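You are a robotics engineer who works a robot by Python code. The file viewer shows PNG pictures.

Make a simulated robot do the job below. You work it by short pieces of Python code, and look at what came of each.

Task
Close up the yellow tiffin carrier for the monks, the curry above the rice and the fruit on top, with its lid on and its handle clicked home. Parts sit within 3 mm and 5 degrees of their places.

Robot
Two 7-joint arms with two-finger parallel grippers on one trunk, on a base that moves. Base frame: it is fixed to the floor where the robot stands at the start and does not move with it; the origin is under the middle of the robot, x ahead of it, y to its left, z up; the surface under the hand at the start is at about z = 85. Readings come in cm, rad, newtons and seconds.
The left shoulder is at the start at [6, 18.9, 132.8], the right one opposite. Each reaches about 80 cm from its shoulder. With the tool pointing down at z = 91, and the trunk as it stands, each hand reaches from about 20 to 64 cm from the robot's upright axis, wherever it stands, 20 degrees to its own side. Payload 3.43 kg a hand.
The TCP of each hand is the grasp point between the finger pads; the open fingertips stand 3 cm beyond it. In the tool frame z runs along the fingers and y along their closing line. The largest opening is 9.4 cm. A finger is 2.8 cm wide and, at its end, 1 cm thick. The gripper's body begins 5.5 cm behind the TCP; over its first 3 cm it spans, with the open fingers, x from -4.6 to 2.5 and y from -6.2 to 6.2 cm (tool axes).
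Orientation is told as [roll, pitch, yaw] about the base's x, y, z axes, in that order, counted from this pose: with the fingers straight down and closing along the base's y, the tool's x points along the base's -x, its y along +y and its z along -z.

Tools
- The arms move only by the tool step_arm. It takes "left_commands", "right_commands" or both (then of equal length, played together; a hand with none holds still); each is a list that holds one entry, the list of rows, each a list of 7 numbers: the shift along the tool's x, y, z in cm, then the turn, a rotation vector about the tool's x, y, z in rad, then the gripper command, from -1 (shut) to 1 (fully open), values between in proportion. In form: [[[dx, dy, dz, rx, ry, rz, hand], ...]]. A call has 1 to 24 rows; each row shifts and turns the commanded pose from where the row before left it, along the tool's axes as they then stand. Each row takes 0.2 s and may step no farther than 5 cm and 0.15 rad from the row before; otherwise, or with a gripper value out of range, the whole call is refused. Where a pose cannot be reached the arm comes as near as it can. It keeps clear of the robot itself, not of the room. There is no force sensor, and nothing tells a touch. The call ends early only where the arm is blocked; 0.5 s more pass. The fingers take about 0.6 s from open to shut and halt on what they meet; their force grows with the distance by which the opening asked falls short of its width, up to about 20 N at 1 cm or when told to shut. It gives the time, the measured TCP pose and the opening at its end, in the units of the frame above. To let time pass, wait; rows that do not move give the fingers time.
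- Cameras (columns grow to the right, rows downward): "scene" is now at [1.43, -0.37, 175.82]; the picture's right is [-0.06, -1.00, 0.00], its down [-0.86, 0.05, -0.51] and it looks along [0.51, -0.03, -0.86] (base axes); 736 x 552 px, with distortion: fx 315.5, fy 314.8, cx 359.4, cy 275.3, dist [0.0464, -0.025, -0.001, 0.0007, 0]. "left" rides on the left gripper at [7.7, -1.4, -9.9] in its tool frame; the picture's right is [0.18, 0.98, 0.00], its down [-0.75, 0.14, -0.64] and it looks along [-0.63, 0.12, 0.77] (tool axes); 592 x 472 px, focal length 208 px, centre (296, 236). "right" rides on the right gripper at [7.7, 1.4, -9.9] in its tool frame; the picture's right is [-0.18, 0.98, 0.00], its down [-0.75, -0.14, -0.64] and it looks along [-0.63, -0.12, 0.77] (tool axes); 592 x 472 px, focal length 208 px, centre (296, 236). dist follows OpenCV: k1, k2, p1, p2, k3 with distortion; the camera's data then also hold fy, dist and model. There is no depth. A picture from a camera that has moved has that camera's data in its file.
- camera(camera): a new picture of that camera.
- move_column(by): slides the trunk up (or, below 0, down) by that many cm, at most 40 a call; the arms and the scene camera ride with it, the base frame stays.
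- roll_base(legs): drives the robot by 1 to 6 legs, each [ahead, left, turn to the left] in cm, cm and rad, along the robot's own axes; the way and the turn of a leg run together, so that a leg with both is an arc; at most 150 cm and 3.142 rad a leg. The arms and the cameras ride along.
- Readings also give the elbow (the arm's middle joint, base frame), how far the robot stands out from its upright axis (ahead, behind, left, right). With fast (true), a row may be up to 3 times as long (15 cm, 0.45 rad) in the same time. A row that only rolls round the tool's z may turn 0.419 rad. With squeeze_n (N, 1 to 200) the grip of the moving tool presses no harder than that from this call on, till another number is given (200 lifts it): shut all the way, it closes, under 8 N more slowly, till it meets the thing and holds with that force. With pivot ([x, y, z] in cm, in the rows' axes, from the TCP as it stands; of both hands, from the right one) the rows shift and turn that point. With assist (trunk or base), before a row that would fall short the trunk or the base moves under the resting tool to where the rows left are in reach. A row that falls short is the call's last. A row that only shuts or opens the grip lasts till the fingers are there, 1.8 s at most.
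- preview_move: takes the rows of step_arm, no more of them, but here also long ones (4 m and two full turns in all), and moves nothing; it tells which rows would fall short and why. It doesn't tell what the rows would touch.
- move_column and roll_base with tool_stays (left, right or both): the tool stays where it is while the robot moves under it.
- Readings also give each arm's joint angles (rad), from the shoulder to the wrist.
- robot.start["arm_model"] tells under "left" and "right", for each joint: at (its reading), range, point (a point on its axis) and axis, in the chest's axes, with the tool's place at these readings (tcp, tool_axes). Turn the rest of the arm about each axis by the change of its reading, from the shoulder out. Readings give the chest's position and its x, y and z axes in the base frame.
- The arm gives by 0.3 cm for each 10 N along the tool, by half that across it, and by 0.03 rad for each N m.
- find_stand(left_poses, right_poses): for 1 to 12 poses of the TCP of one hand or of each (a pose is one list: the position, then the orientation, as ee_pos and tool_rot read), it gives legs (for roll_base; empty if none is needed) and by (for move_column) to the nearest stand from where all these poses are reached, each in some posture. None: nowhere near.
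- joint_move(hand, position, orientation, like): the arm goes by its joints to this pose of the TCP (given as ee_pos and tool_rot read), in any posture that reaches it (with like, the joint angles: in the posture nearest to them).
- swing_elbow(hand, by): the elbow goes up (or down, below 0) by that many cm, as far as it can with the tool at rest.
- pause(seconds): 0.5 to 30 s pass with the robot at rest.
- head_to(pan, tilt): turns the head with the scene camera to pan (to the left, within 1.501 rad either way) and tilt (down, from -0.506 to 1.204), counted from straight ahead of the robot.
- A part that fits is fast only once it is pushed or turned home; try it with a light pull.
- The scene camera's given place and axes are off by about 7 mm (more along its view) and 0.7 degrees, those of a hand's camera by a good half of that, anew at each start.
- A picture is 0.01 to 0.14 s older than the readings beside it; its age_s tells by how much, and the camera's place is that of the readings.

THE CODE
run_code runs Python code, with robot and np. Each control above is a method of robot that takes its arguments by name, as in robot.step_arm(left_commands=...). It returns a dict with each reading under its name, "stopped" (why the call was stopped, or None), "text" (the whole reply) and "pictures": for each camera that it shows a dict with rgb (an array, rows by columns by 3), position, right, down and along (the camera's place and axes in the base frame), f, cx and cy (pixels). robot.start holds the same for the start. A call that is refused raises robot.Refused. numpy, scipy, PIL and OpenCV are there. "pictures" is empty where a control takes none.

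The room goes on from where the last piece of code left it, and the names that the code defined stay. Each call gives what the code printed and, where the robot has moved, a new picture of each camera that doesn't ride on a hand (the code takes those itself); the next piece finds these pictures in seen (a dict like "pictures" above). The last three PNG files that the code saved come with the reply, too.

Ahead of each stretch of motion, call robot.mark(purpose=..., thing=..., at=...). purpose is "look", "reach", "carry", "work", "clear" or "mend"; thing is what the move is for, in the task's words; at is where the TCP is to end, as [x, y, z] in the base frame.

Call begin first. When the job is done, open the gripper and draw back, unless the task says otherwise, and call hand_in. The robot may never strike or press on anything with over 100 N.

Request:
begin()

```text
The code runs in /workdir/runs/start0.
time_s: 0.0
left_ee_pos: [39.07, 22.91, 120.9]
left_tool_rot: [0.001, 0.002, 0.0]
left_grip_width: 9.4
left_joint angles: [0.119, 0.199, 0.298, 1.983, 0.0, 0.661, -0.119]
left_elbow: [19.69, 20.61, 160.64]
right_ee_pos: [39.72, -11.58, 117.79]
right_tool_rot: [-0.001, 0.003, 0.001]
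right_grip_width: 9.39
right_joint angles: [-0.215, 0.311, 0.284, 1.967, 0.0, 0.579, 0.215]
right_elbow: [22.25, -15.32, 159.41]
trunk travel left (down, up): [-90.0, 9.0]
robot x, y, heading: [-0.13, -0.58, -0.0]
stands out: [44.6, 23.0, 29.0, 26.6]
chest position: [0.21, 0.14, 132.84]
chest axes: [[1.0, 0.0, -0.0014], [0.0, 1.0, -0.0003], [0.0014, 0.0003, 1.0]]
head pan, tilt: [-0.059, 1.03]
at 0 s; pictures: scene
```

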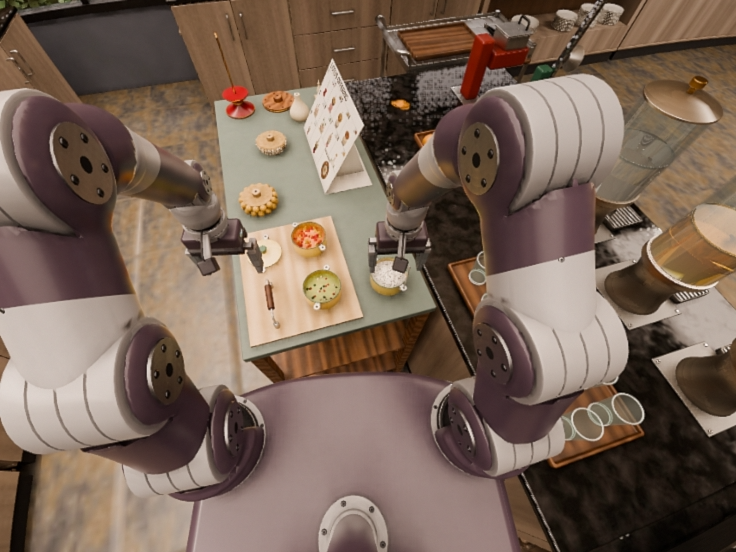

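```python
import numpy as np, cv2
from PIL import Image
print(robot.start.keys())
for k,v in robot.start.items():
    if k not in('pictures',): print(k, v)
p=robot.start['pictures']['scene']
print({k:v for k,v in p.items() if k!='rgb'})
im=Image.fromarray(p['rgb']).crop((220,170,450,370)).resize((1380,1200),Image.BICUBIC); im.save('s0.png')
L=robot.camera(camera='left'); R=robot.camera(camera='right')
for n,r in (('left',L),('right',R)):
    q=r['pictures'][n]; print({k:v for k,v in q.items() if k!='rgb'})
    Image.fromarray(q['rgb']).resize((1184,944),Image.BICUBIC).save(n+'0.png')
```

```text
dict_keys(['stopped', 'text', 'time_s', 'left_ee_pos', 'left_tool_rot', 'left_grip_width', 'left_joint angles', 'left_elbow', 'right_ee_pos', 'right_tool_rot', 'right_grip_width', 'right_joint angles', 'right_elbow', 'trunk travel left (down, up)', 'robot x, y, heading', 'stands out', 'chest position', 'chest axes', 'head pan, tilt', 'pictures', 'arm_model'])
stopped None
text time_s: 0.0
left_ee_pos: [39.07, 22.91, 120.9]
left_tool_rot: [0.001, 0.002, 0.0]
left_grip_width: 9.4
left_joint angles: [0.119, 0.199, 0.298, 1.983, 0.0, 0.661, -0.119]
left_elbow: [19.69, 20.61, 160.64]
right_ee_pos: [39.72, -11.58, 117.79]
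right_tool_rot: [-0.001, 0.003, 0.001]
right_grip_width: 9.39
right_joint angles: [-0.215, 0.311, 0.284, 1.967, 0.0, 0.579, 0.215]
right_elbow: [22.25, -15.32, 159.41]
trunk travel left (down, up): [-90.0, 9.0]
robot x, y, heading: [-0.13, -0.58, -0.0]
stands out: [44.6, 23.0, 29.0, 26.6]
chest position: [0.21, 0.14, 132.84]
chest axes: [[1.0, 0.0, -0.0014], [0.0, 1.0, -0.0003], [0.0014, 0.0003, 1.0]]
head pan, tilt: [-0.059, 1.03]
time_s 0.0
left_ee_pos [39.07, 22.91, 120.9]
left_tool_rot [0.001, 0.002, 0.0]
left_grip_width 9.4
left_joint angles [0.119, 0.199, 0.298, 1.983, 0.0, 0.661, -0.119]
left_elbow [19.69, 20.61, 160.64]
right_ee_pos [39.72, -11.58, 117.79]
right_tool_rot [-0.001, 0.003, 0.001]
right_grip_width 9.39
right_joint angles [-0.215, 0.311, 0.284, 1.967, 0.0, 0.579, 0.215]
right_elbow [22.25, -15.32, 159.41]
trunk travel left (down, up) [-90.0, 9.0]
robot x, y, heading [-0.13, -0.58, -0.0]
stands out [44.6, 23.0, 29.0, 26.6]
chest position [0.21, 0.14, 132.84]
chest axes [[1.0, 0.0, -0.0014], [0.0, 1.0, -0.0003], [0.0014, 0.0003, 1.0]]
head pan, tilt [-0.059, 1.03]
arm_model {'left': {'at': [0.11816, 0.19932, 0.29758, 1.98182, 0.0, 0.66235, -0.11816], 'range': [[-2.25147, 2.25147], [-0.31416, 2.70526], [-0.45379, 1.65806], [0.03491, 2.56563], [-2.86234, 2.86234], [-2.00713, 0.95993], [-3.00197, 3.00197]], 'point': [[5.83, 18.84, -9.95], [5.82, 18.84, 0.05], [8.92, 19.21, 15.62], [19.45, 20.46, 27.94], [27.46, 21.41, 23.26], [38.71, 22.75, 8.78], [38.73, 22.75, 1.78]], 'axis': [[-0.0014, -0.0003, 1.0], [-0.1179, 0.993, 0.0001], [-0.1179, 0.993, 0.0001], [-0.1179, 0.993, 0.0001], [-0.6121, -0.0728, 0.7874], [-0.1178, 0.993, 0.0002], [-0.0018, -0.0004, 1.0]], 'slides': [False, False, False, False, False, False, False], 'tcp': [38.75, 22.75, -11.72], 'tool_axes':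 [[-1.0, 0.0, -0.0018], [0.0, 1.0, 0.0004], [0.0018, 0.0004, -1.0]]}, 'right': {'at': [-0.21398, 0.31102, 0.28397, 1.96716, -0.00017, 0.57927, 0.21398], 'range': [[-2.25147, 2.25147], [-0.31416, 2.70526], [-0.45379, 1.65806], [0.03491, 2.56563], [-2.86234, 2.86234], [-2.00713, 0.95993], [-3.00197, 3.00197]], 'point': [[5.83, -18.92, -9.96], [5.82, -18.92, 0.04], [10.54, -17.9, 15.16], [22.03, -15.4, 26.38], [29.51, -13.78, 21.05], [39.37, -11.64, 5.68], [39.38, -11.63, -1.32]], 'axis': [[0.0014, 0.0003, -1.0], [-0.2123, 0.9772, 0.0], [-0.2123, 0.9772, 0.0], [-0.2123, 0.9772, 0.0], [0.5362, 0.1165, -0.836], [-0.2125, 0.9772, -0.0001], [0.0016, 0.0002, -1.0]], 'slides': [False, False, False, False, False, False, False], 'tcp': [39.4, -11.63, -14.82], 'tool_axes': [[-1.0, -0.0001, -0.0016], [-0.0001, 1.0, 0.0002], [0.0016, 0.0002, -1.0]]}}
{'position': array([  1.43,  -0.37, 175.82]), 'right': array([-5.860e-02, -9.983e-01,  4.000e-04]), 'down': array([-0.8561,  0.0501, -0.5144]), 'along': array([ 0.5135, -0.0305, -0.8576]), 'f': 315.5, 'cx': 359.4, 'cy': 275.3, 'fy': 314.8, 'dist': array([ 0.0464, -0.025 , -0.001 ,  0.0007,  0.    ]), 'model': 'radial', 'age_s': 0.028}
{'position': array([ 31.38,  21.45, 130.91]), 'right': array([-0.1831,  0.9831,  0.    ]), 'down': array([0.7539, 0.1404, 0.6419]), 'along': array([ 0.631 ,  0.1176, -0.7668]), 'f': 207.8, 'cx': 296.0, 'cy': 236.0, 'age_s': 0.04}
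{'position': array([ 32.05, -10.17, 127.79]), 'right': array([ 0.1847,  0.9828, -0.0014]), 'down': array([ 0.754 , -0.1407,  0.6417]), 'along': array([ 0.6304, -0.1196, -0.767 ]), 'f': 207.8, 'cx': 296.0, 'cy': 236.0, 'age_s': 0.045}
at 0 s; pictures: s0.png, left0.png, right0.png
```

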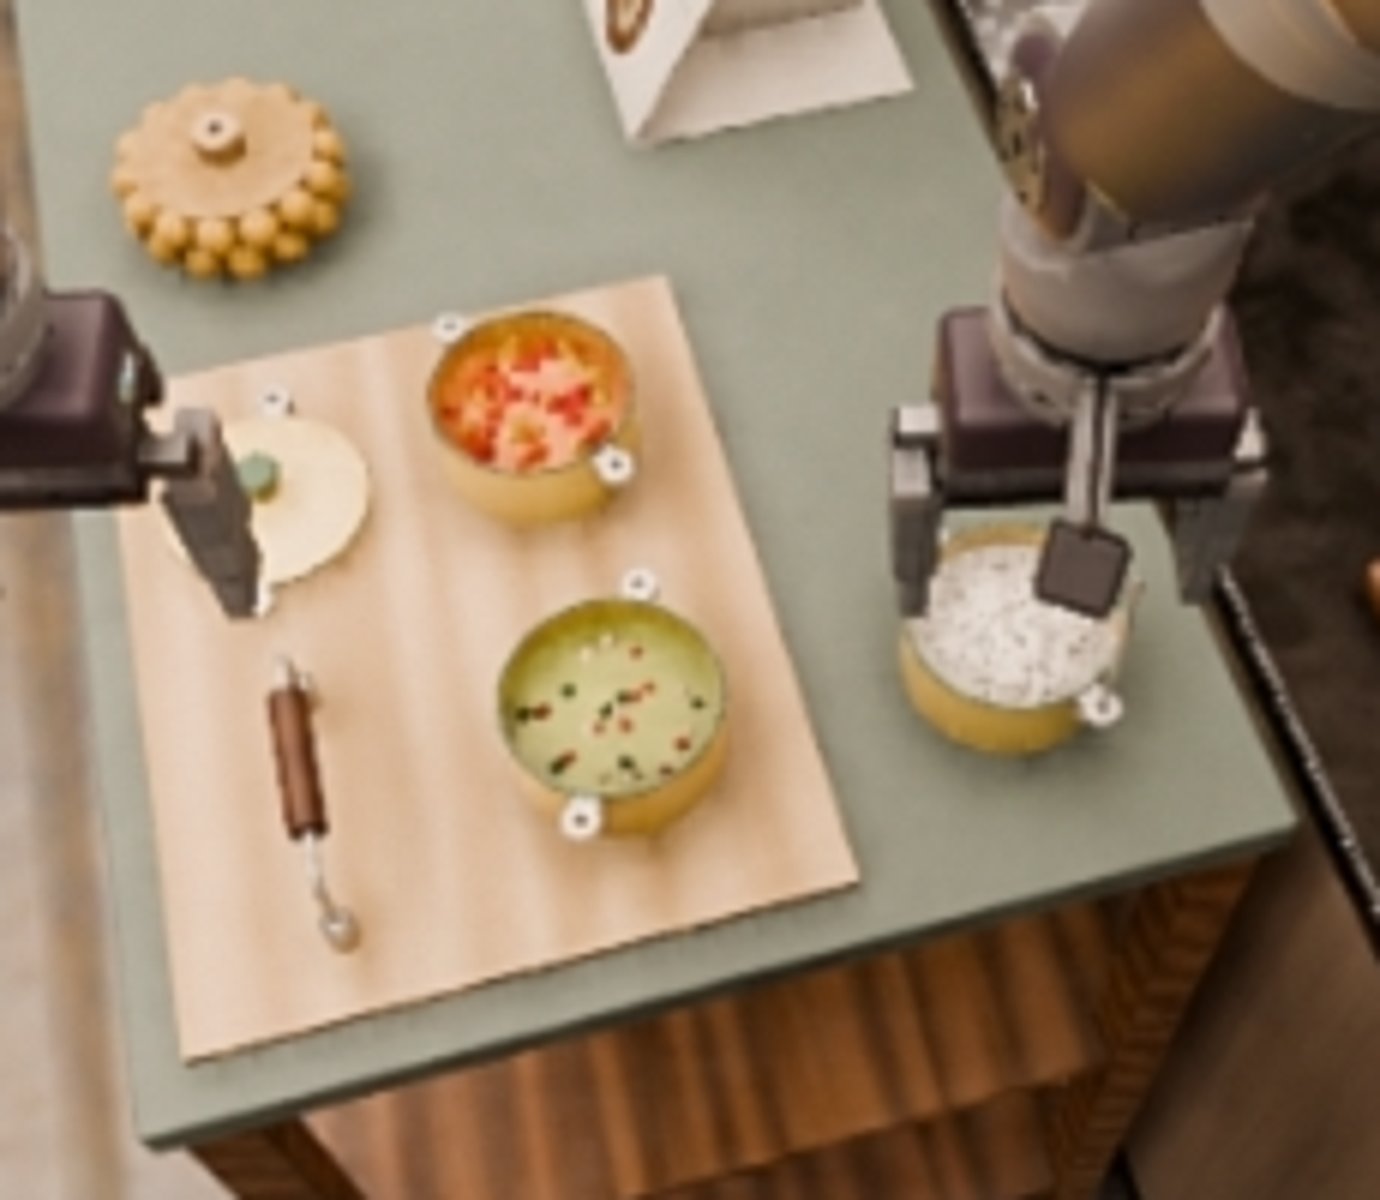

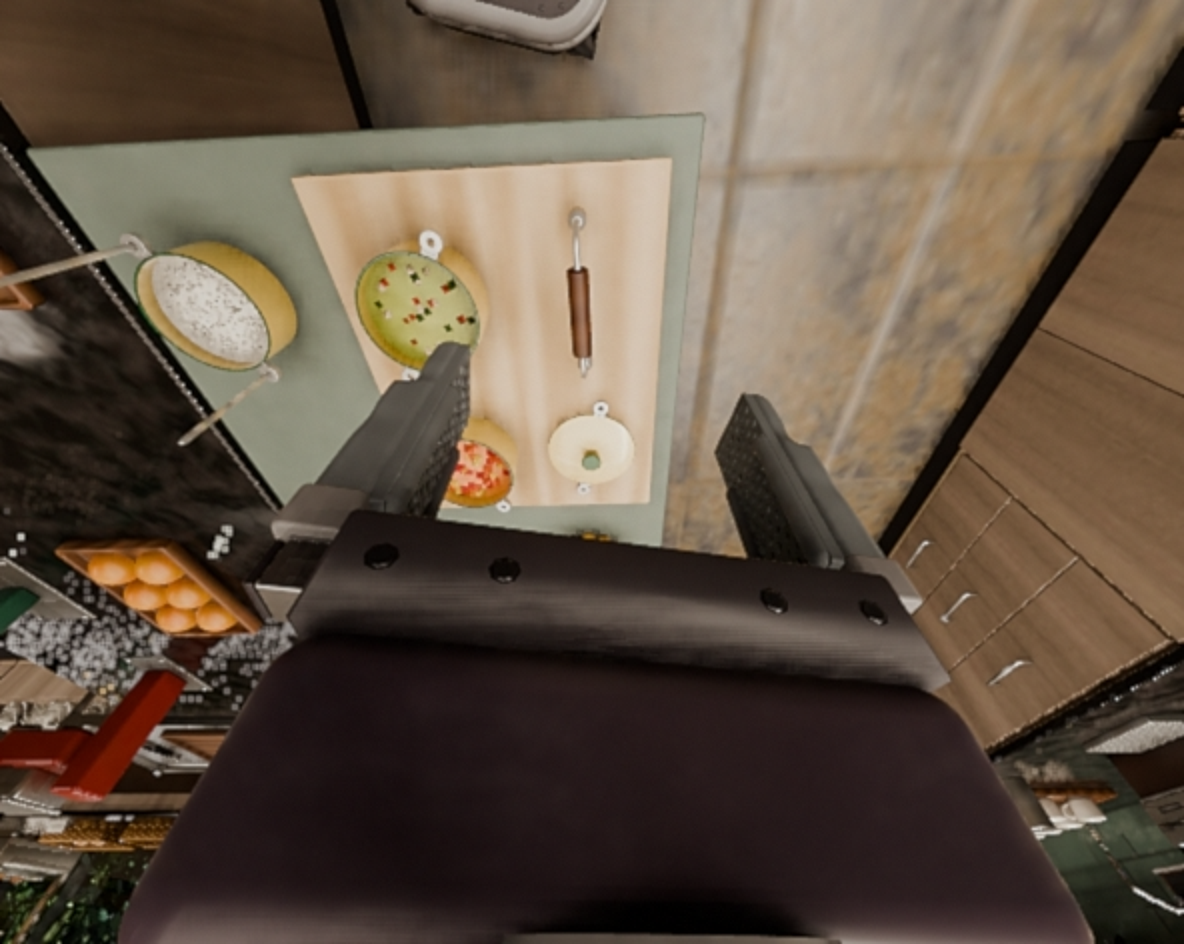

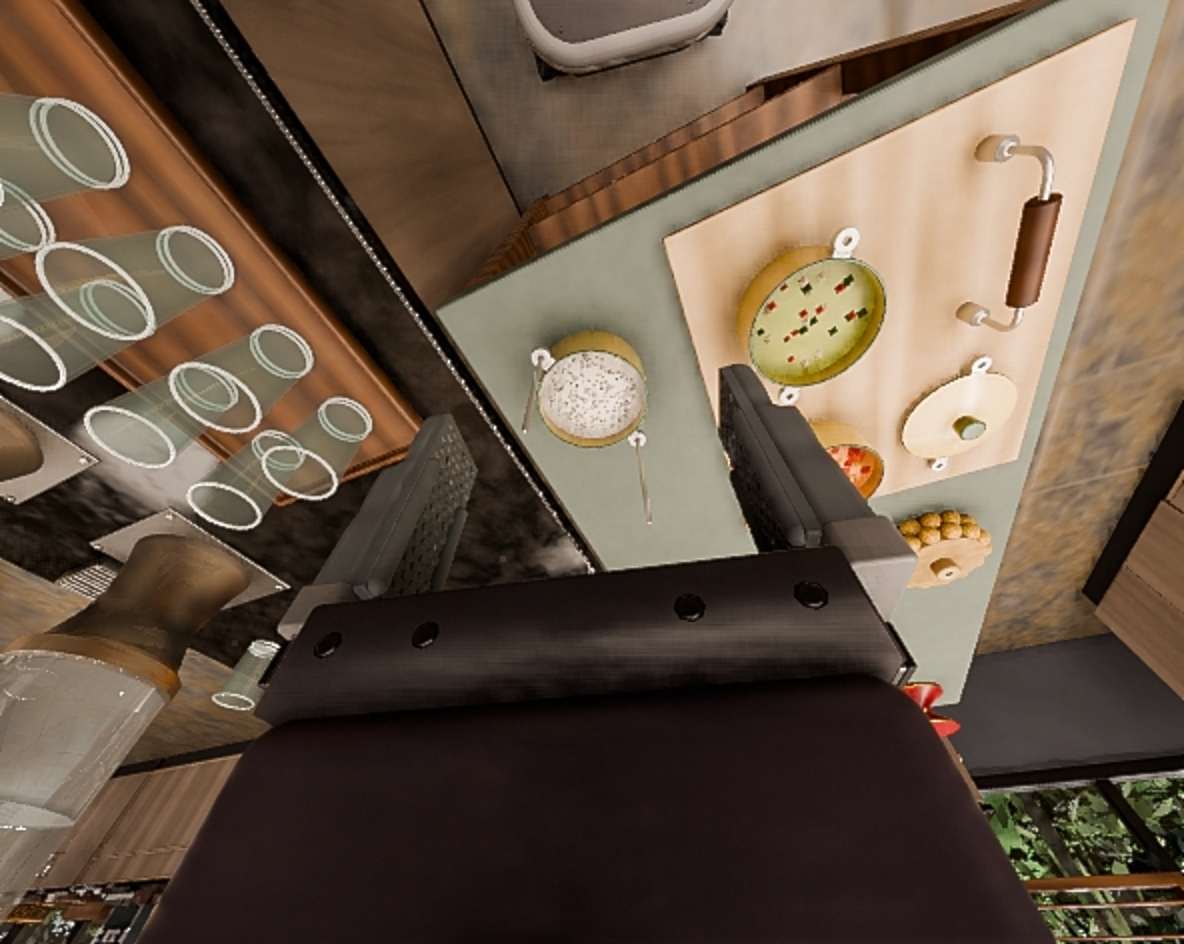

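```python
from scipy.spatial.transform import Rotation as Rot
from scipy.optimize import least_squares
from PIL import ImageDraw
S0=robot.start['pictures']['scene']; L0=L['pictures']['left']; R0=R['pictures']['right']
def proj(c,P):
    P=np.atleast_2d(np.array(P,float)); d=P-c['position']
    x=d@c['right']; y=d@c['down']; z=d@c['along']; x=x/z; y=y/z
    if 'dist' in c:
        k1,k2,p1,p2,k3=c['dist']; r2=x*x+y*y; g=1+k1*r2+k2*r2**2+k3*r2**3
        x,y=x*g+2*p1*x*y+p2*(r2+2*x*x), y*g+p1*(r2+2*y*y)+2*p2*x*y
    return np.stack([c['cx']+c['f']*x,c['cy']+c.get('fy',c['f'])*y],1)
def ray(c,u,v):
    x=(u-c['cx'])/c['f']; y=(v-c['cy'])/c.get('fy',c['f'])
    if 'dist' in c:
        K=np.array([[c['f'],0,c['cx']],[0,c['fy'],c['cy']],[0,0,1]])
        x,y=cv2.undistortPoints(np.array([[[u,v]]],float),K,np.array(c['dist']))[0,0]
    d=x*c['right']+y*c['down']+c['along']; return d/np.linalg.norm(d)
def onz(c,u,v,z):
    d=ray(c,u,v); return c['position']+d*(z-c['position'][2])/d[2]
def tri(obs):
    A=np.zeros((3,3)); b=np.zeros(3)
    for c,u,v in obs:
        d=ray(c,u,v); M=np.eye(3)-np.outer(d,d); A+=M; b+=M@c['position']
    P=np.linalg.solve(A,b)
    return P,[np.round(proj(c,P)[0]-[u,v],1) for c,u,v in obs]
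def zoom(c,box,s,name,pts=None,grid=True,step=10):
    x0,y0,x1,y1=box
    im=Image.fromarray(c['rgb']).crop(box).resize(((x1-x0)*s,(y1-y0)*s),Image.BICUBIC)
    d=ImageDraw.Draw(im)
    if grid:
        for x in range((x0//step+1)*step,x1,step):
            X=(x-x0+.5)*s; d.line([(X,0),(X,8)],fill=(0,255,255)); d.text((X+2,8),str(x),fill=(0,255,255))
        for y in range((y0//step+1)*step,y1,step):
            Y=(y-y0+.5)*s; d.line([(0,Y),(8,Y)],fill=(0,255,255)); d.text((10,Y-5),str(y),fill=(0,255,255))
    if pts is not None:
        for u,v in pts:
            X=(u-x0+.5)*s;Y=(v-y0+.5)*s; d.ellipse([X-1.5,Y-1.5,X+1.5,Y+1.5],fill=(255,0,255))
    im.save(name); return im
zoom(R0,(250,155,350,275),10,'a.png')
zoom(R0,(355,55,545,245),6,'b.png')
zoom(L0,(0,95,330,265),4,'c.png')
```

```text
at 0 s; pictures: a.png, b.png, c.png
```

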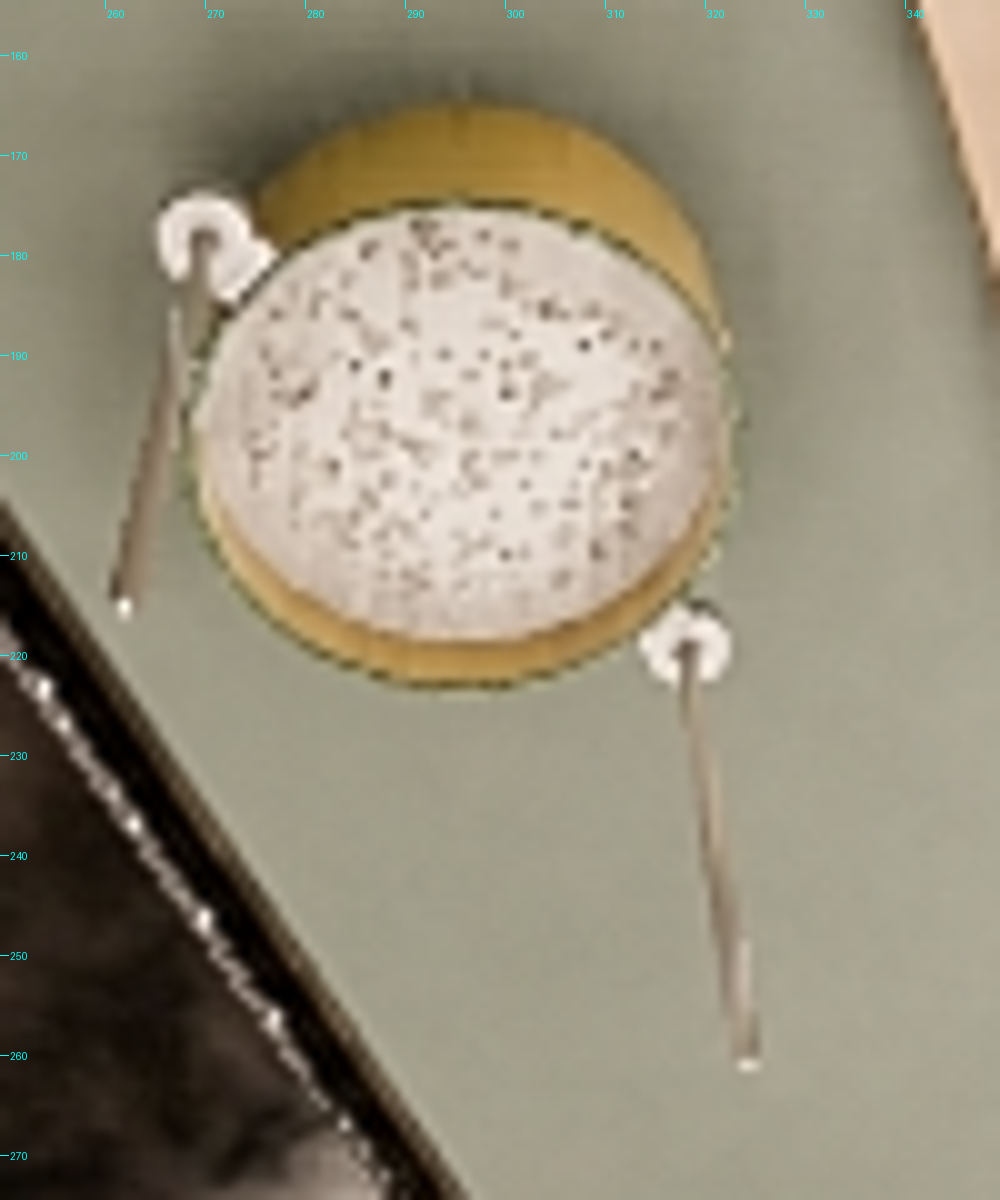

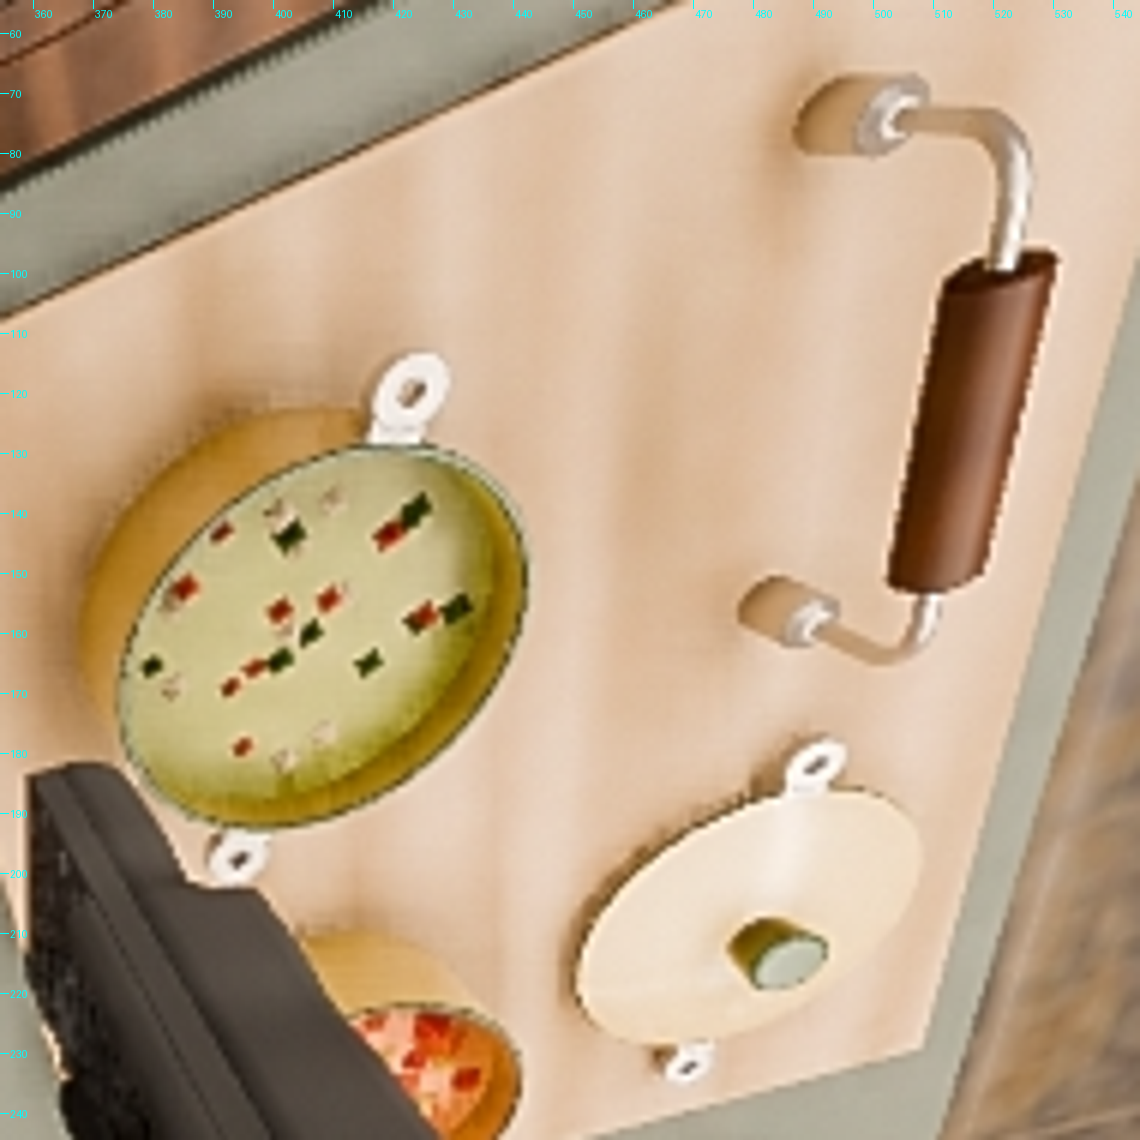

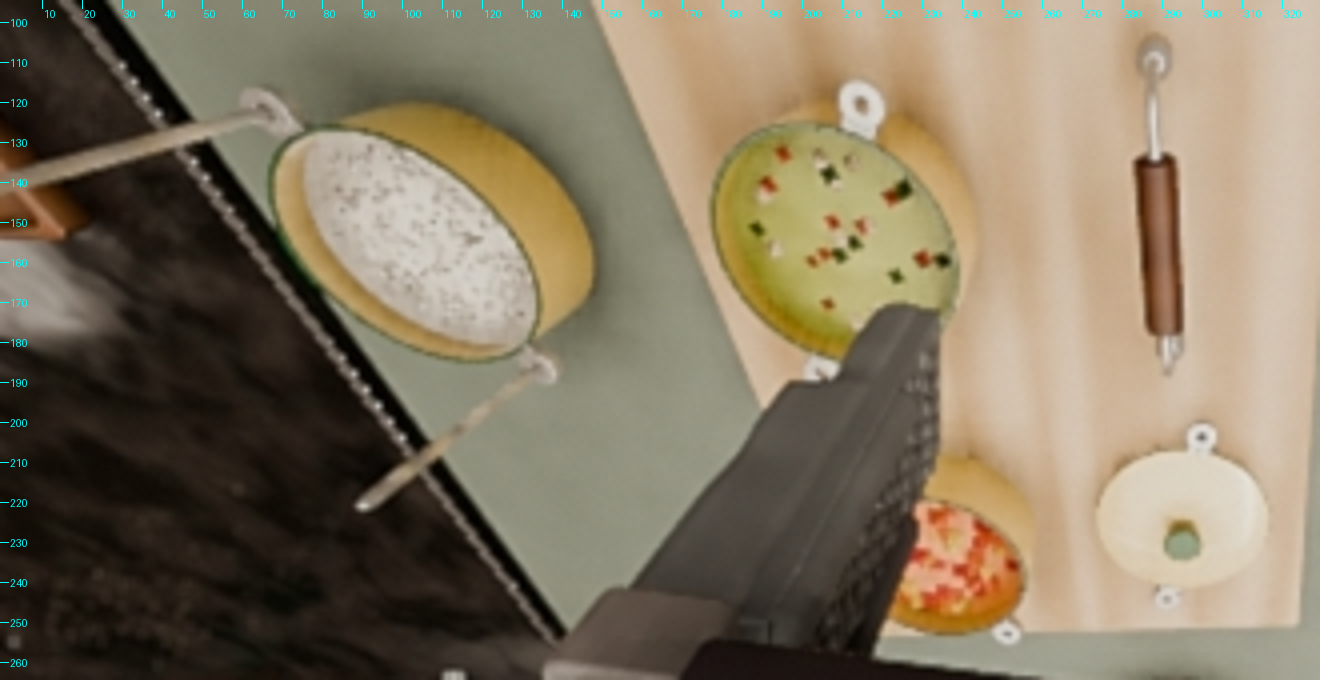

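```python
zoom(S0,(235,205,345,335),10,'a.png')
zoom(S0,(355,240,425,305),14,'b.png')
zoom(L0,(165,95,330,265),7,'c.png')
```

```text
at 0 s; pictures: a.png, b.png, c.png
```

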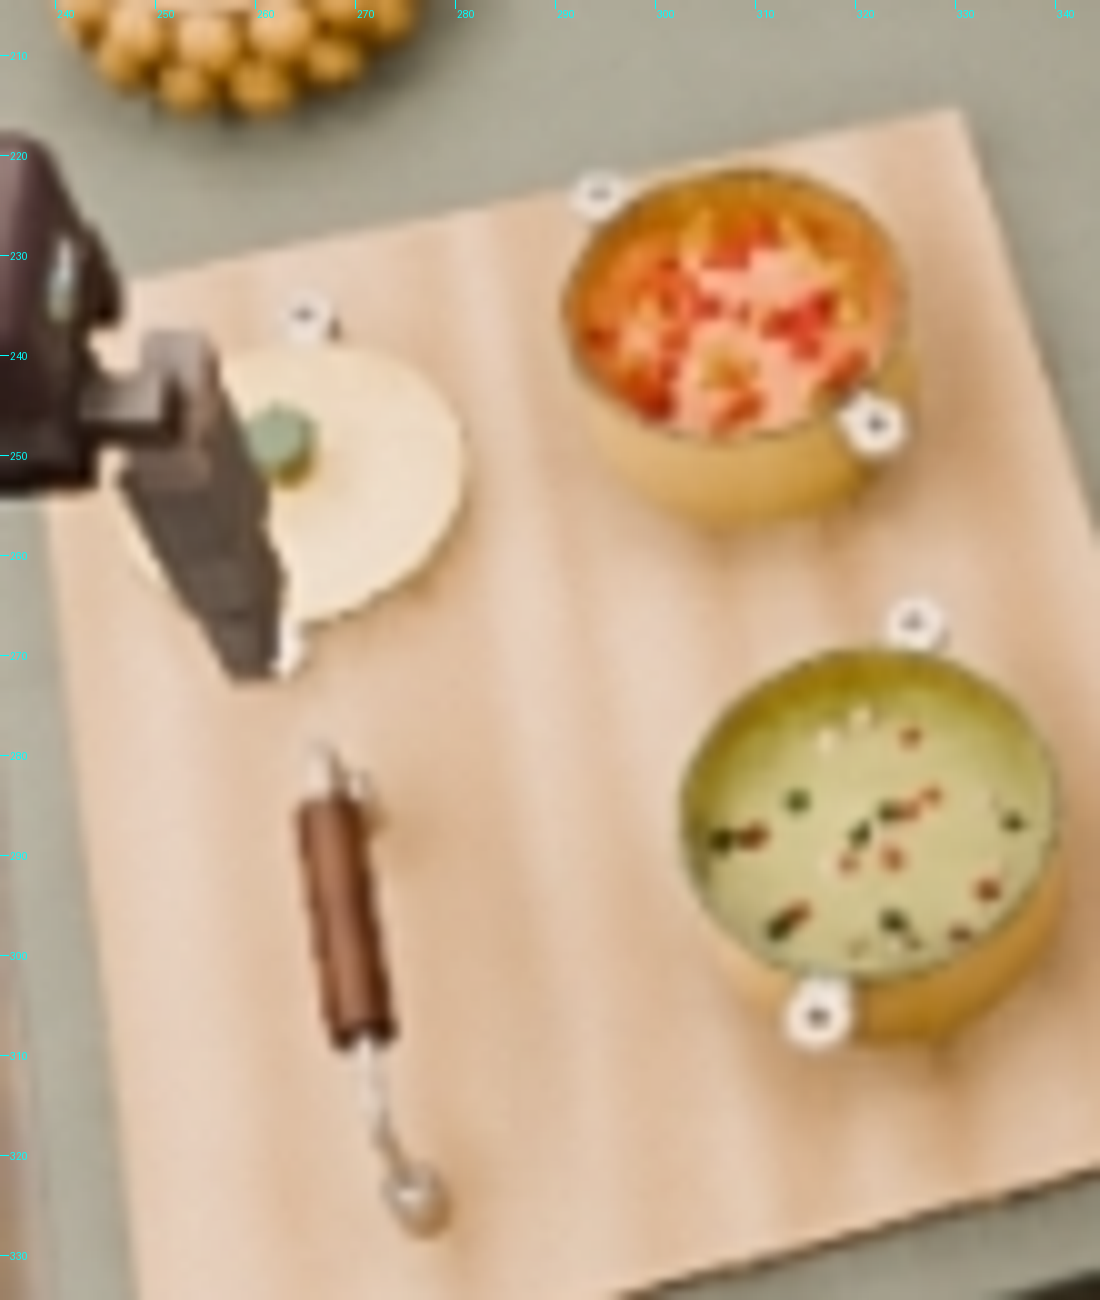

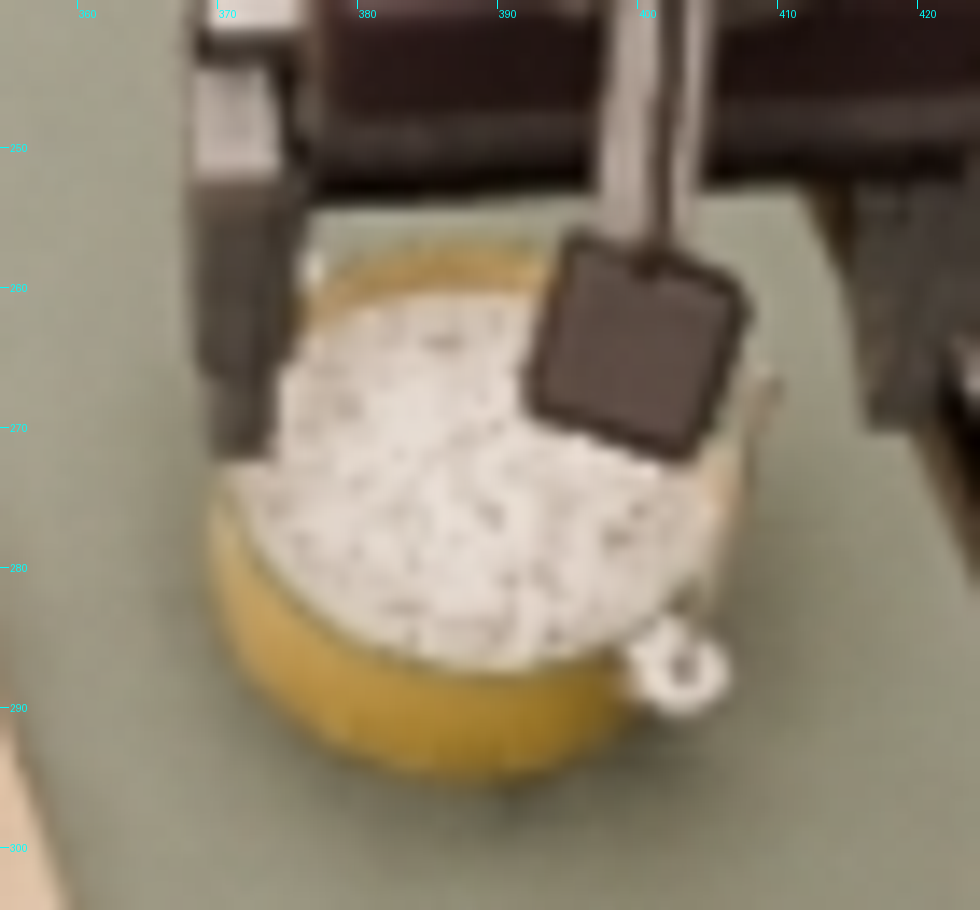

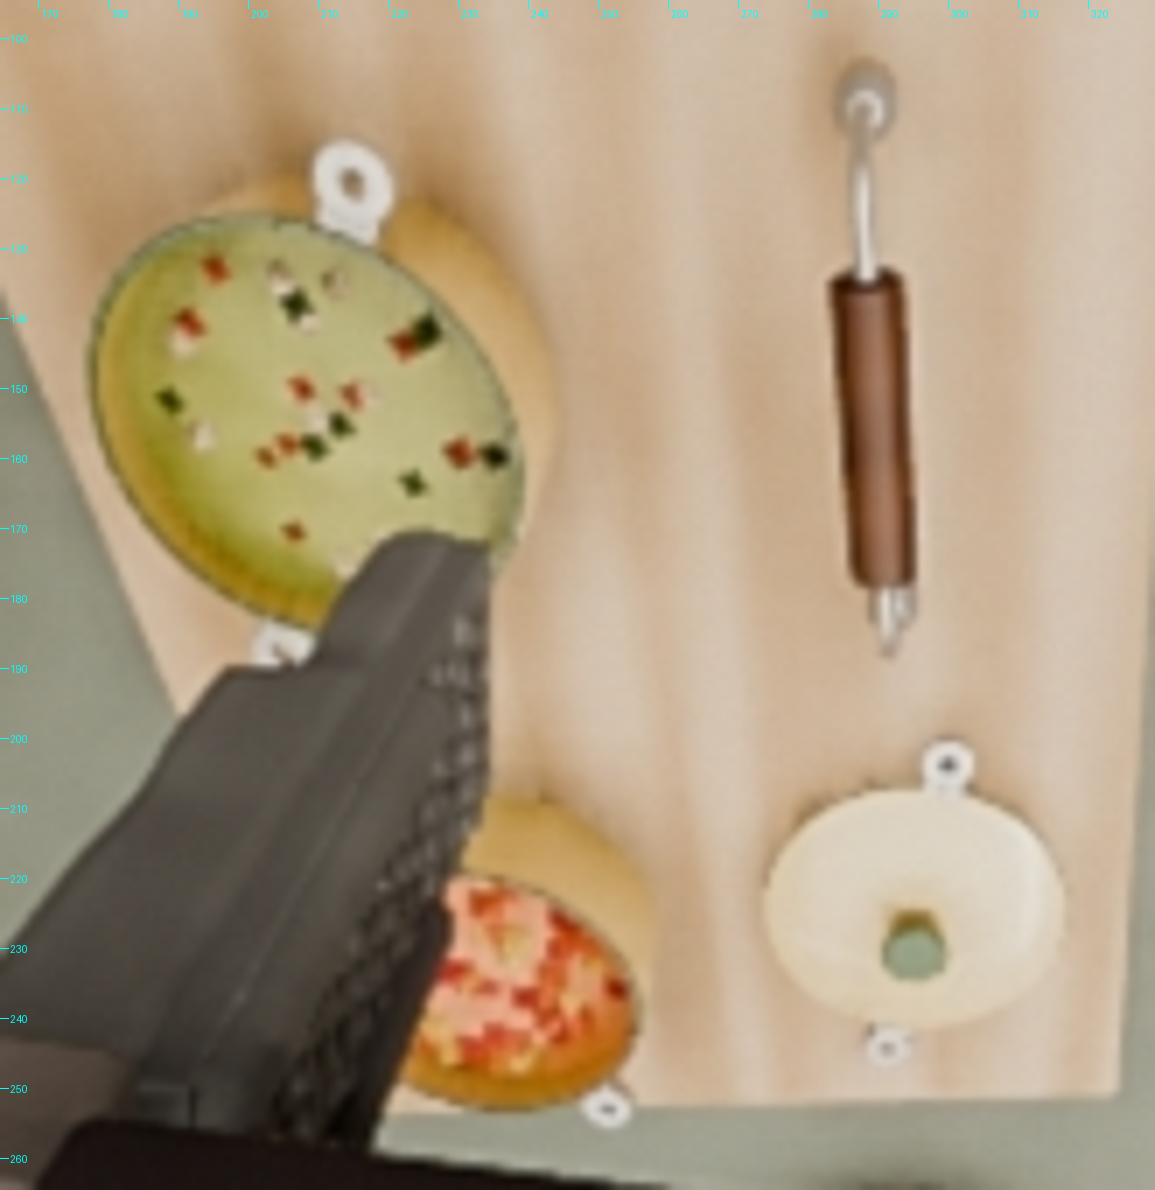

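```python
OB={
'lidF':[(S0,265.0,236.0),(L0,291.2,244.2),(R0,469.0,232.3)],
'lidN':[(L0,299.9,203.8),(R0,490.5,182.2)],
'knob':[(S0,262.6,248.3),(L0,294.9,230.5),(R0,486,214.5)],
'fruF':[(S0,294.4,223.8),(L0,251.4,252.9)],
'curF':[(S0,325.8,266.7),(L0,205.2,187.6),(R0,394.2,197.7)],
'curN':[(S0,316.3,306.1),(L0,214.8,120.8),(R0,423.2,119.8)],
'hanN':[(S0,275.5,324),(L0,287.9,109.9),(R0,504,74.2)],
'g1':[(S0,314.2,284.6),(L0,223.6,163.6),(R0,416,165)],
'g2':[(S0,335.8,286.7),(L0,188.6,151.8),(R0,379.7,165.5)],
'r1':[(S0,325.5,278.1),(L0,206.5,170.4),(R0,394.8,179)],
'r2':[(S0,333.3,293.5),(L0,191.4,140.8),(R0,385.2,152.5)],
'rodN0':[(S0,403.4,287.1),(L0,65.75,122.5),(R0,270,178.3)],
'rodN1':[(S0,409.5,267.0),(R0,261.8,215)],
'rodF0':[(L0,134.5,187),(R0,318.3,219.3)],
'rodF1':[(L0,90,221),(R0,324.3,260.7)],
'brdNR':[(S0,362.6,316.7),(L0,146,89),(R0,331.5,119)],
'brdNL':[(S0,250.5,346),(L0,335.5,79),(R0,567.5,9.5)],
'brdFL':[(L0,324,251),(R0,508.3,229)],
}
np.set_printoptions(precision=2,suppress=True,linewidth=160)
for k,o in OB.items():
    P,e=tri(o); o2=[x for x in o if x[0] is not S0]
    print(k,P,e, tri(o2)[0] if len(o2)>1 else '')
```

```text
lidF [73.77 28.41 84.99] [array([2.8, 1.2]), array([1.8, 3.2]), array([ 1.1, -1.8])] [73.04 27.61 85.42]
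lidN [58.83 27.43 85.54] [array([-0.5,  2.3]), array([ 0.2, -2.9])] [58.83 27.43 85.54]
knob [66.25 28.05 87.67] [array([2.4, 1.4]), array([1.5, 3.5]), array([ 1.1, -1.7])] [65.68 27.41 87.95]
fruF [72.33 17.22 92.06] [array([1.1, 2.4]), array([0.7, 3.2])] 
curF [56.26  6.25 89.95] [array([3., 1.]), array([1.4, 4.1]), array([ 3.3, -2.6])] [56.26  5.73 89.58]
curN [42.43  9.21 90.07] [array([2.9, 0.9]), array([1.9, 4.6]), array([ 4.5, -3.5])] [42.38  8.74 89.69]
hanN [38.91 21.71 86.86] [array([2.9, 0.5]), array([2.1, 4.5]), array([ 4.7, -4.8])] [38.84 21.21 86.86]
g1 [50.62 10.07 88.65] [array([3., 1.]), array([1.6, 4. ]), array([ 3.6, -2.8])] [50.58  9.58 88.32]
g2 [49.37  3.29 88.85] [array([2.9, 0.9]), array([1.4, 4.1]), array([ 3.7, -2.8])] [49.41  2.77 88.32]
r1 [52.76  6.45 88.72] [array([3.1, 1. ]), array([1.5, 4. ]), array([ 3.6, -2.7])] [52.78  5.92 88.3 ]
r2 [47.1   4.12 88.79] [array([2.9, 0.8]), array([1.6, 4.1]), array([ 3.9, -3. ])] [47.13  3.61 88.3 ]
rodN0 [ 47.6  -17.5   89.81] [array([2.3, 0.6]), array([-0.4,  3.8]), array([ 3.7, -2.9])] [ 47.98 -18.55  88.54]
rodN1 [ 38.73 -13.72 116.62] [array([-0.1, -1.3]), array([-1.1, -4.7])] 
rodF0 [ 59.61 -10.26  88.49] [array([-0.5,  2.6]), array([-0.2, -2.6])] [ 59.61 -10.26  88.49]
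rodF1 [ 59.39 -10.21 101.68] [array([-1.2,  3.1]), array([-0.2, -3.1])] [ 59.39 -10.21 101.68]
brdNR [40.66 -4.57 84.78] [array([2.8, 0.3]), array([1.4, 4. ]), array([ 3.9, -3.5])] [40.74 -5.21 83.96]
brdNL [33.11 29.17 84.57] [array([2.5, 1.3]), array([0.8, 5.5]), array([ 6.3, -5.3])] [32.95 28.82 84.35]
brdFL [74.88 38.36 84.33] [array([-0.4,  1.8]), array([-0.2, -2.2])] [74.88 38.36 84.33]
at 0 s; pictures: none, as the robot has not moved
```

```python
VIEWS={'S0':('scene',S0),'L0':('left',L0),'R0':('right',R0)}
def corr(c,m):
    Rm=np.stack([c['right'],c['down'],c['along']],1)
    U,_,Vt=np.linalg.svd(Rm); Rm=U@Vt
    R2=Rm@Rot.from_rotvec(m[3:6]).as_matrix()
    o=dict(c); o['position']=c['position']+Rm@m[:3]; o['right'],o['down'],o['along']=R2.T
    return o
nm={id(S0):'S0',id(L0):'L0',id(R0):'R0'}
OBS={k:[(nm[id(c)],u,v) for c,u,v in o] for k,o in OB.items() if k!='rodN1'}
def ba0():
    keys=list(OBS); X0=np.concatenate([np.zeros(18)]+[tri([(VIEWS[n][1],u,v) for n,u,v in OBS[k]])[0] for k in keys])
    ci={'scene':0,'left':1,'right':2}
    def res(X):
        C={n:corr(c,X[6*ci[t]:6*ci[t]+6]) for n,(t,c) in VIEWS.items()}
        r=[X[0:3]/.5,X[3:6]/.008,X[6:9]/.3,X[9:12]/.005,X[12:15]/.3,X[15:18]/.005]
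        for i,k in enumerate(keys):
            for n,u,v in OBS[k]: r.append((proj(C[n],X[18+3*i:21+3*i])[0]-[u,v])/.4)
        return np.concatenate(r)
    s=least_squares(res,X0,loss='soft_l1',f_scale=3)
    return s,keys
s,keys=ba0(); X=s.x
MT={'scene':X[:6],'left':X[6:12],'right':X[12:18]}
for k,m in MT.items(): print(k,m[:3],np.degrees(m[3:]))
C={n:corr(c,MT[t]) for n,(t,c) in VIEWS.items()}
PT={}
for i,k in enumerate(keys):
    PT[k]=X[18+3*i:21+3*i]; print(k,PT[k],[np.round(proj(C[n],PT[k])[0]-[u,v],1) for n,u,v in OBS[k]])
print('fruN',onz(C['S0'],322.0,246.9,PT['curN'][2]),onz(C['S0'],294.4,223.8,PT['curN'][2]))
print('table corners',onz(C['L0'],352,57,84),onz(C['R0'],219,156,84))
print('rodN1',tri([(C['S0'],409.5,267.0),(C['R0'],261.8,215)]))
zoom(L0,(190,0,320,50),8,'a.png'); zoom(R0,(240,0,380,50),8,'b.png')
zoom(S0,(200,280,520,480),4,'c.png')
```

```text
scene [ 0.42 -0.31  0.02] [-0.38  0.5  -0.2 ]
left [-0.    0.28  0.06] [-0.37 -0.17 -0.1 ]
right [ 0.05 -0.42 -0.09] [ 0.13  0.17 -0.03]
lidF [72.63 27.53 86.01] [array([0.1, 0.1]), array([0.1, 0.1]), array([ 0., -0.])]
lidN [58.58 27.34 86.04] [array([ 0., -0.]), array([0., 0.])]
knob [65.32 27.24 88.56] [array([-0.4,  0.4]), array([-0.2,  0.1]), array([-0.1,  0.2])]
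fruF [74.35 16.64 89.96] [array([0.1, 0.2]), array([0. , 0.1])]
curF [56.12  5.84 89.94] [array([0.2, 0.1]), array([-0. ,  0.3]), array([ 0. , -0.2])]
curN [42.33  8.78 90.  ] [array([0.1, 0. ]), array([ 0. , -0.1]), array([0. , 0.1])]
hanN [38.81 21.19 87.06] [array([ 0. , -0.8]), array([ 0.2, -0.1]), array([-0.1, -0.2])]
g1 [50.47  9.64 88.68] [array([0.1, 0. ]), array([ 0., -0.]), array([0., 0.])]
g2 [49.31  2.87 88.7 ] [array([0.1, 0.1]), array([0., 0.]), array([0., 0.])]
r1 [52.65  6.03 88.67] [array([0.3, 0. ]), array([0.1, 0.1]), array([ 0.1, -0.1])]
r2 [47.04  3.7  88.66] [array([ 0.1, -0.1]), array([ 0.1, -0.1]), array([0. , 0.1])]
rodN0 [ 47.86 -18.23  89.01] [array([-0.,  0.]), array([-0.,  0.]), array([-0.,  0.])]
rodF0 [ 59.45 -10.03  88.86] [array([-0.,  0.]), array([-0., -0.])]
rodF1 [ 59.32 -10.02 101.84] [array([-0. ,  0.1]), array([-0. , -0.1])]
brdNR [40.7  -5.06 84.39] [array([ 0. , -0.5]), array([ 0.2, -0.3]), array([-0. ,  0.1])]
brdNL [32.98 28.68 84.64] [array([-0.6,  0.3]), array([-0.4,  0.1]), array([ 0., -0.])]
brdFL [74.3  38.05 85.07] [array([ 0. , -0.2]), array([0. , 0.2])]
fruN [64.01  7.1  90.  ] [74.39 16.66 90.  ]
table corners [29.56 30.71 84.  ] [ 43.31 -28.38  84.  ]
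rodN1 (array([ 47.4 , -18.12, 102.1 ]), [array([-0.2, -0.9]), array([-0.5, -1.6])])
at 0 s; pictures: a.png, b.png, c.png
```

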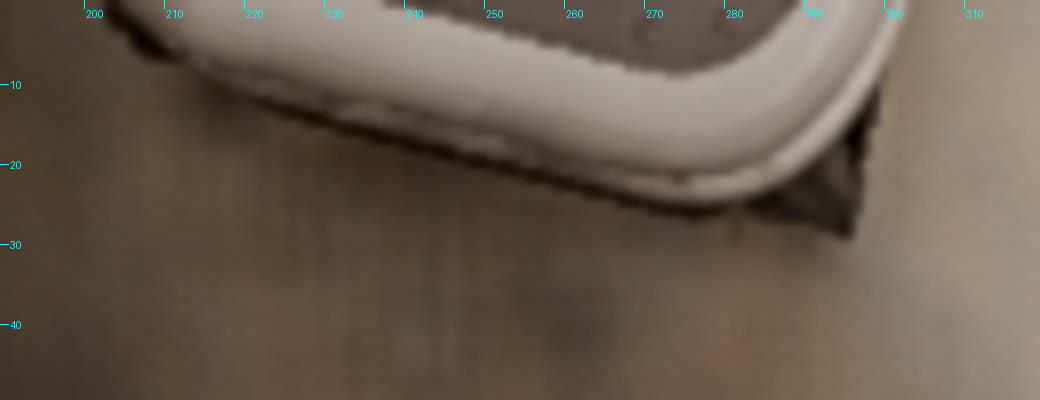

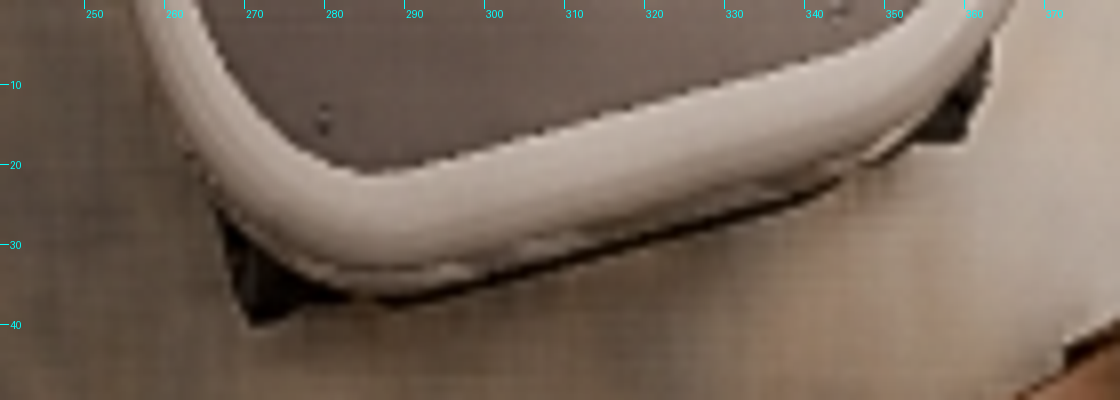

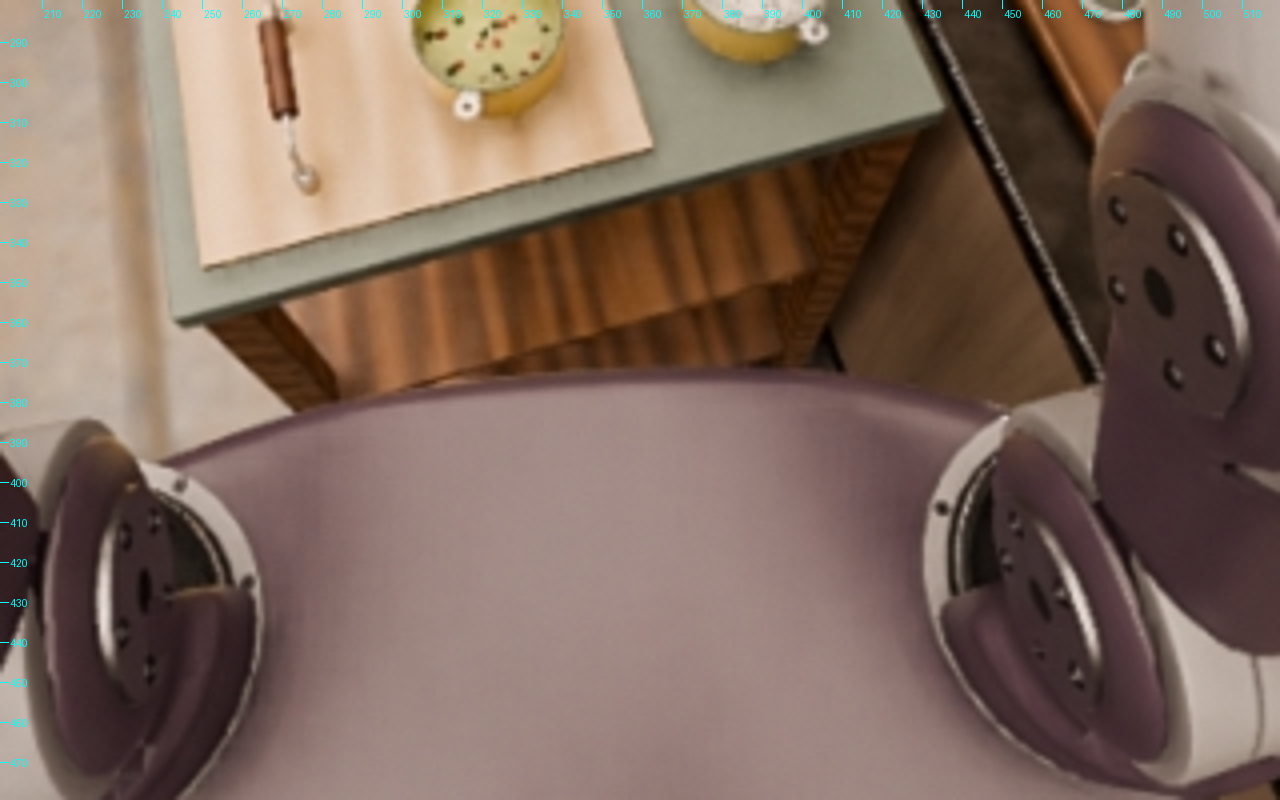

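```python
print('wheel L',tri([(C['L0'],296,29),(C['R0'],359.5,17)]))
print('wheel R',tri([(C['L0'],209,7),(C['R0'],270.5,40)]))
for z in (0,10,20,30): print(z,onz(C['L0'],250,21,z),onz(C['R0'],320,30,z))
print('chest front', [onz(C['S0'],360,372,z) for z in (115,122,128)])
print('counter edge', [onz(C['S0'],u,v,z) for z in (85,92) for u,v in ((430,280),(474,374))])
print('counter edge R', [onz(C['R0'],u,v,z) for z in (85,92) for u,v in ((97,0),(250,218))])
# forward model of the arms
AM=robot.start['arm_model']
def fk(side,q,chest):
    m=AM[side]; Rr=np.eye(3); t=np.zeros(3); pts=[]
    for i in range(7):
        a=np.array(m['axis'][i]); a/=np.linalg.norm(a); p=np.array(m['point'][i])
        pts.append(Rr@p+t+chest)
        Ri=Rot.from_rotvec(a*(q[i]-m['at'][i])).as_matrix()
        t=Rr@(p-Ri@p)+t; Rr=Rr@Ri
    return Rr@np.array(m['tcp'])+t+chest, Rr@np.array(m['tool_axes']).T, np.array(pts)
RD=np.diag([-1.,1,-1])
def Rtool(rpy): return Rot.from_euler('xyz',rpy).as_matrix()@RD
def ik(side,p,rpy,chest,q0=None):
    m=AM[side]; q0=np.array(m['at'] if q0 is None else q0); lo,hi=np.array(m['range']).T; Rt=Rtool(rpy)
    def r(q):
        a,b,_=fk(side,q,chest); return np.concatenate([a-p,30*Rot.from_matrix(b@Rt.T).as_rotvec(),.02*(q-q0)])
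    s=least_squares(r,np.clip(q0,lo+1e-3,hi-1e-3),bounds=(lo,hi)); return s.x,np.linalg.norm(s.fun[:6])
poses={'curry':([50.4,12.7,92],-.21),'fruit':([65.5,16,92],.745),'lid':([65.4,27.4,89.5],0),'handle':([45.6,22.6,92],.2),
'stackHi':([50.4,-9.5,108],.615),'stackLo':([50.4,-9.5,95],.615),'lidHi':([53.6,-14.1,108],.615),'hanHi':([53.6,-14.1,113],.615)}
for adv,dy,dz in ((0,0,0),(8,0,0),(10,0,0),(10,0,-8),(8,0,-12),(12,0,-10)):
    print(adv,dy,dz,{k:round(ik('left',np.array(p),[0,0,y],np.array([.21+adv,.14+dy,132.84+dz]))[1],1) for k,(p,y) in poses.items()})
print(robot.find_stand(left_poses=[p+[0,0,y] for p,y in poses.values()])['text'])
```

```text
wheel L (array([21.67, 19.16,  0.74]), [array([-0.1,  0.7]), array([ 0. , -0.8])])
wheel R (array([ 21.35, -20.14,  -4.79]), [array([0. , 0.4]), array([-0.1, -0.4])])
0 [22.61 -1.24  0.  ] [22.71  2.36  0.  ]
10 [23.3   0.49 10.  ] [23.41  1.39 10.  ]
20 [23.99  2.23 20.  ] [24.11  0.41 20.  ]
30 [24.68  3.96 30.  ] [24.82 -0.56 30.  ]
chest front [array([ 16.31,  -2.39, 115.  ]), array([ 14.63,  -2.21, 122.  ]), array([ 13.19,  -2.05, 128.  ])]
counter edge [array([ 52.19, -28.21,  85.  ]), array([ 21.24, -35.15,  85.  ]), array([ 48.3, -26.1,  92. ]), array([ 19.74, -32.51,  92.  ])]
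counter edge R [array([ 20.19, -35.64,  85.  ]), array([ 58.74, -26.69,  85.  ]), array([ 22.08, -31.43,  92.  ]), array([ 54.29, -23.96,  92.  ])]
0 0 0 {'curry': np.float64(0.0), 'fruit': np.float64(3.1), 'lid': np.float64(4.1), 'handle': np.float64(0.0), 'stackHi': np.float64(0.0), 'stackLo': np.float64(0.0), 'lidHi': np.float64(1.7), 'hanHi': np.float64(2.5)}
8 0 0 {'curry': np.float64(0.0), 'fruit': np.float64(0.0), 'lid': np.float64(0.0), 'handle': np.float64(0.0), 'stackHi': np.float64(0.0), 'stackLo': np.float64(0.0), 'lidHi': np.float64(0.0), 'hanHi': np.float64(0.0)}
10 0 0 {'curry': np.float64(0.0), 'fruit': np.float64(0.0), 'lid': np.float64(0.0), 'handle': np.float64(0.0), 'stackHi': np.float64(0.0), 'stackLo': np.float64(0.0), 'lidHi': np.float64(0.0), 'hanHi': np.float64(0.0)}
10 0 -8 {'curry': np.float64(0.0), 'fruit': np.float64(0.0), 'lid': np.float64(0.0), 'handle': np.float64(0.0), 'stackHi': np.float64(0.0), 'stackLo': np.float64(0.0), 'lidHi': np.float64(0.0), 'hanHi': np.float64(0.8)}
8 0 -12 {'curry': np.float64(0.0), 'fruit': np.float64(0.0), 'lid': np.float64(0.0), 'handle': np.float64(0.0), 'stackHi': np.float64(0.0), 'stackLo': np.float64(0.0), 'lidHi': np.float64(1.2), 'hanHi': np.float64(3.1)}
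12 0 -10 {'curry': np.float64(0.0), 'fruit': np.float64(0.0), 'lid': np.float64(0.0), 'handle': np.float64(0.0), 'stackHi': np.float64(0.0), 'stackLo': np.float64(0.0), 'lidHi': np.float64(0.0), 'hanHi': np.float64(1.0)}
legs: [[7.5, 0.0, 0.0], [0.0, 0.0, -1.047]]
by: -10.0
at 0 s; pictures: scene
```

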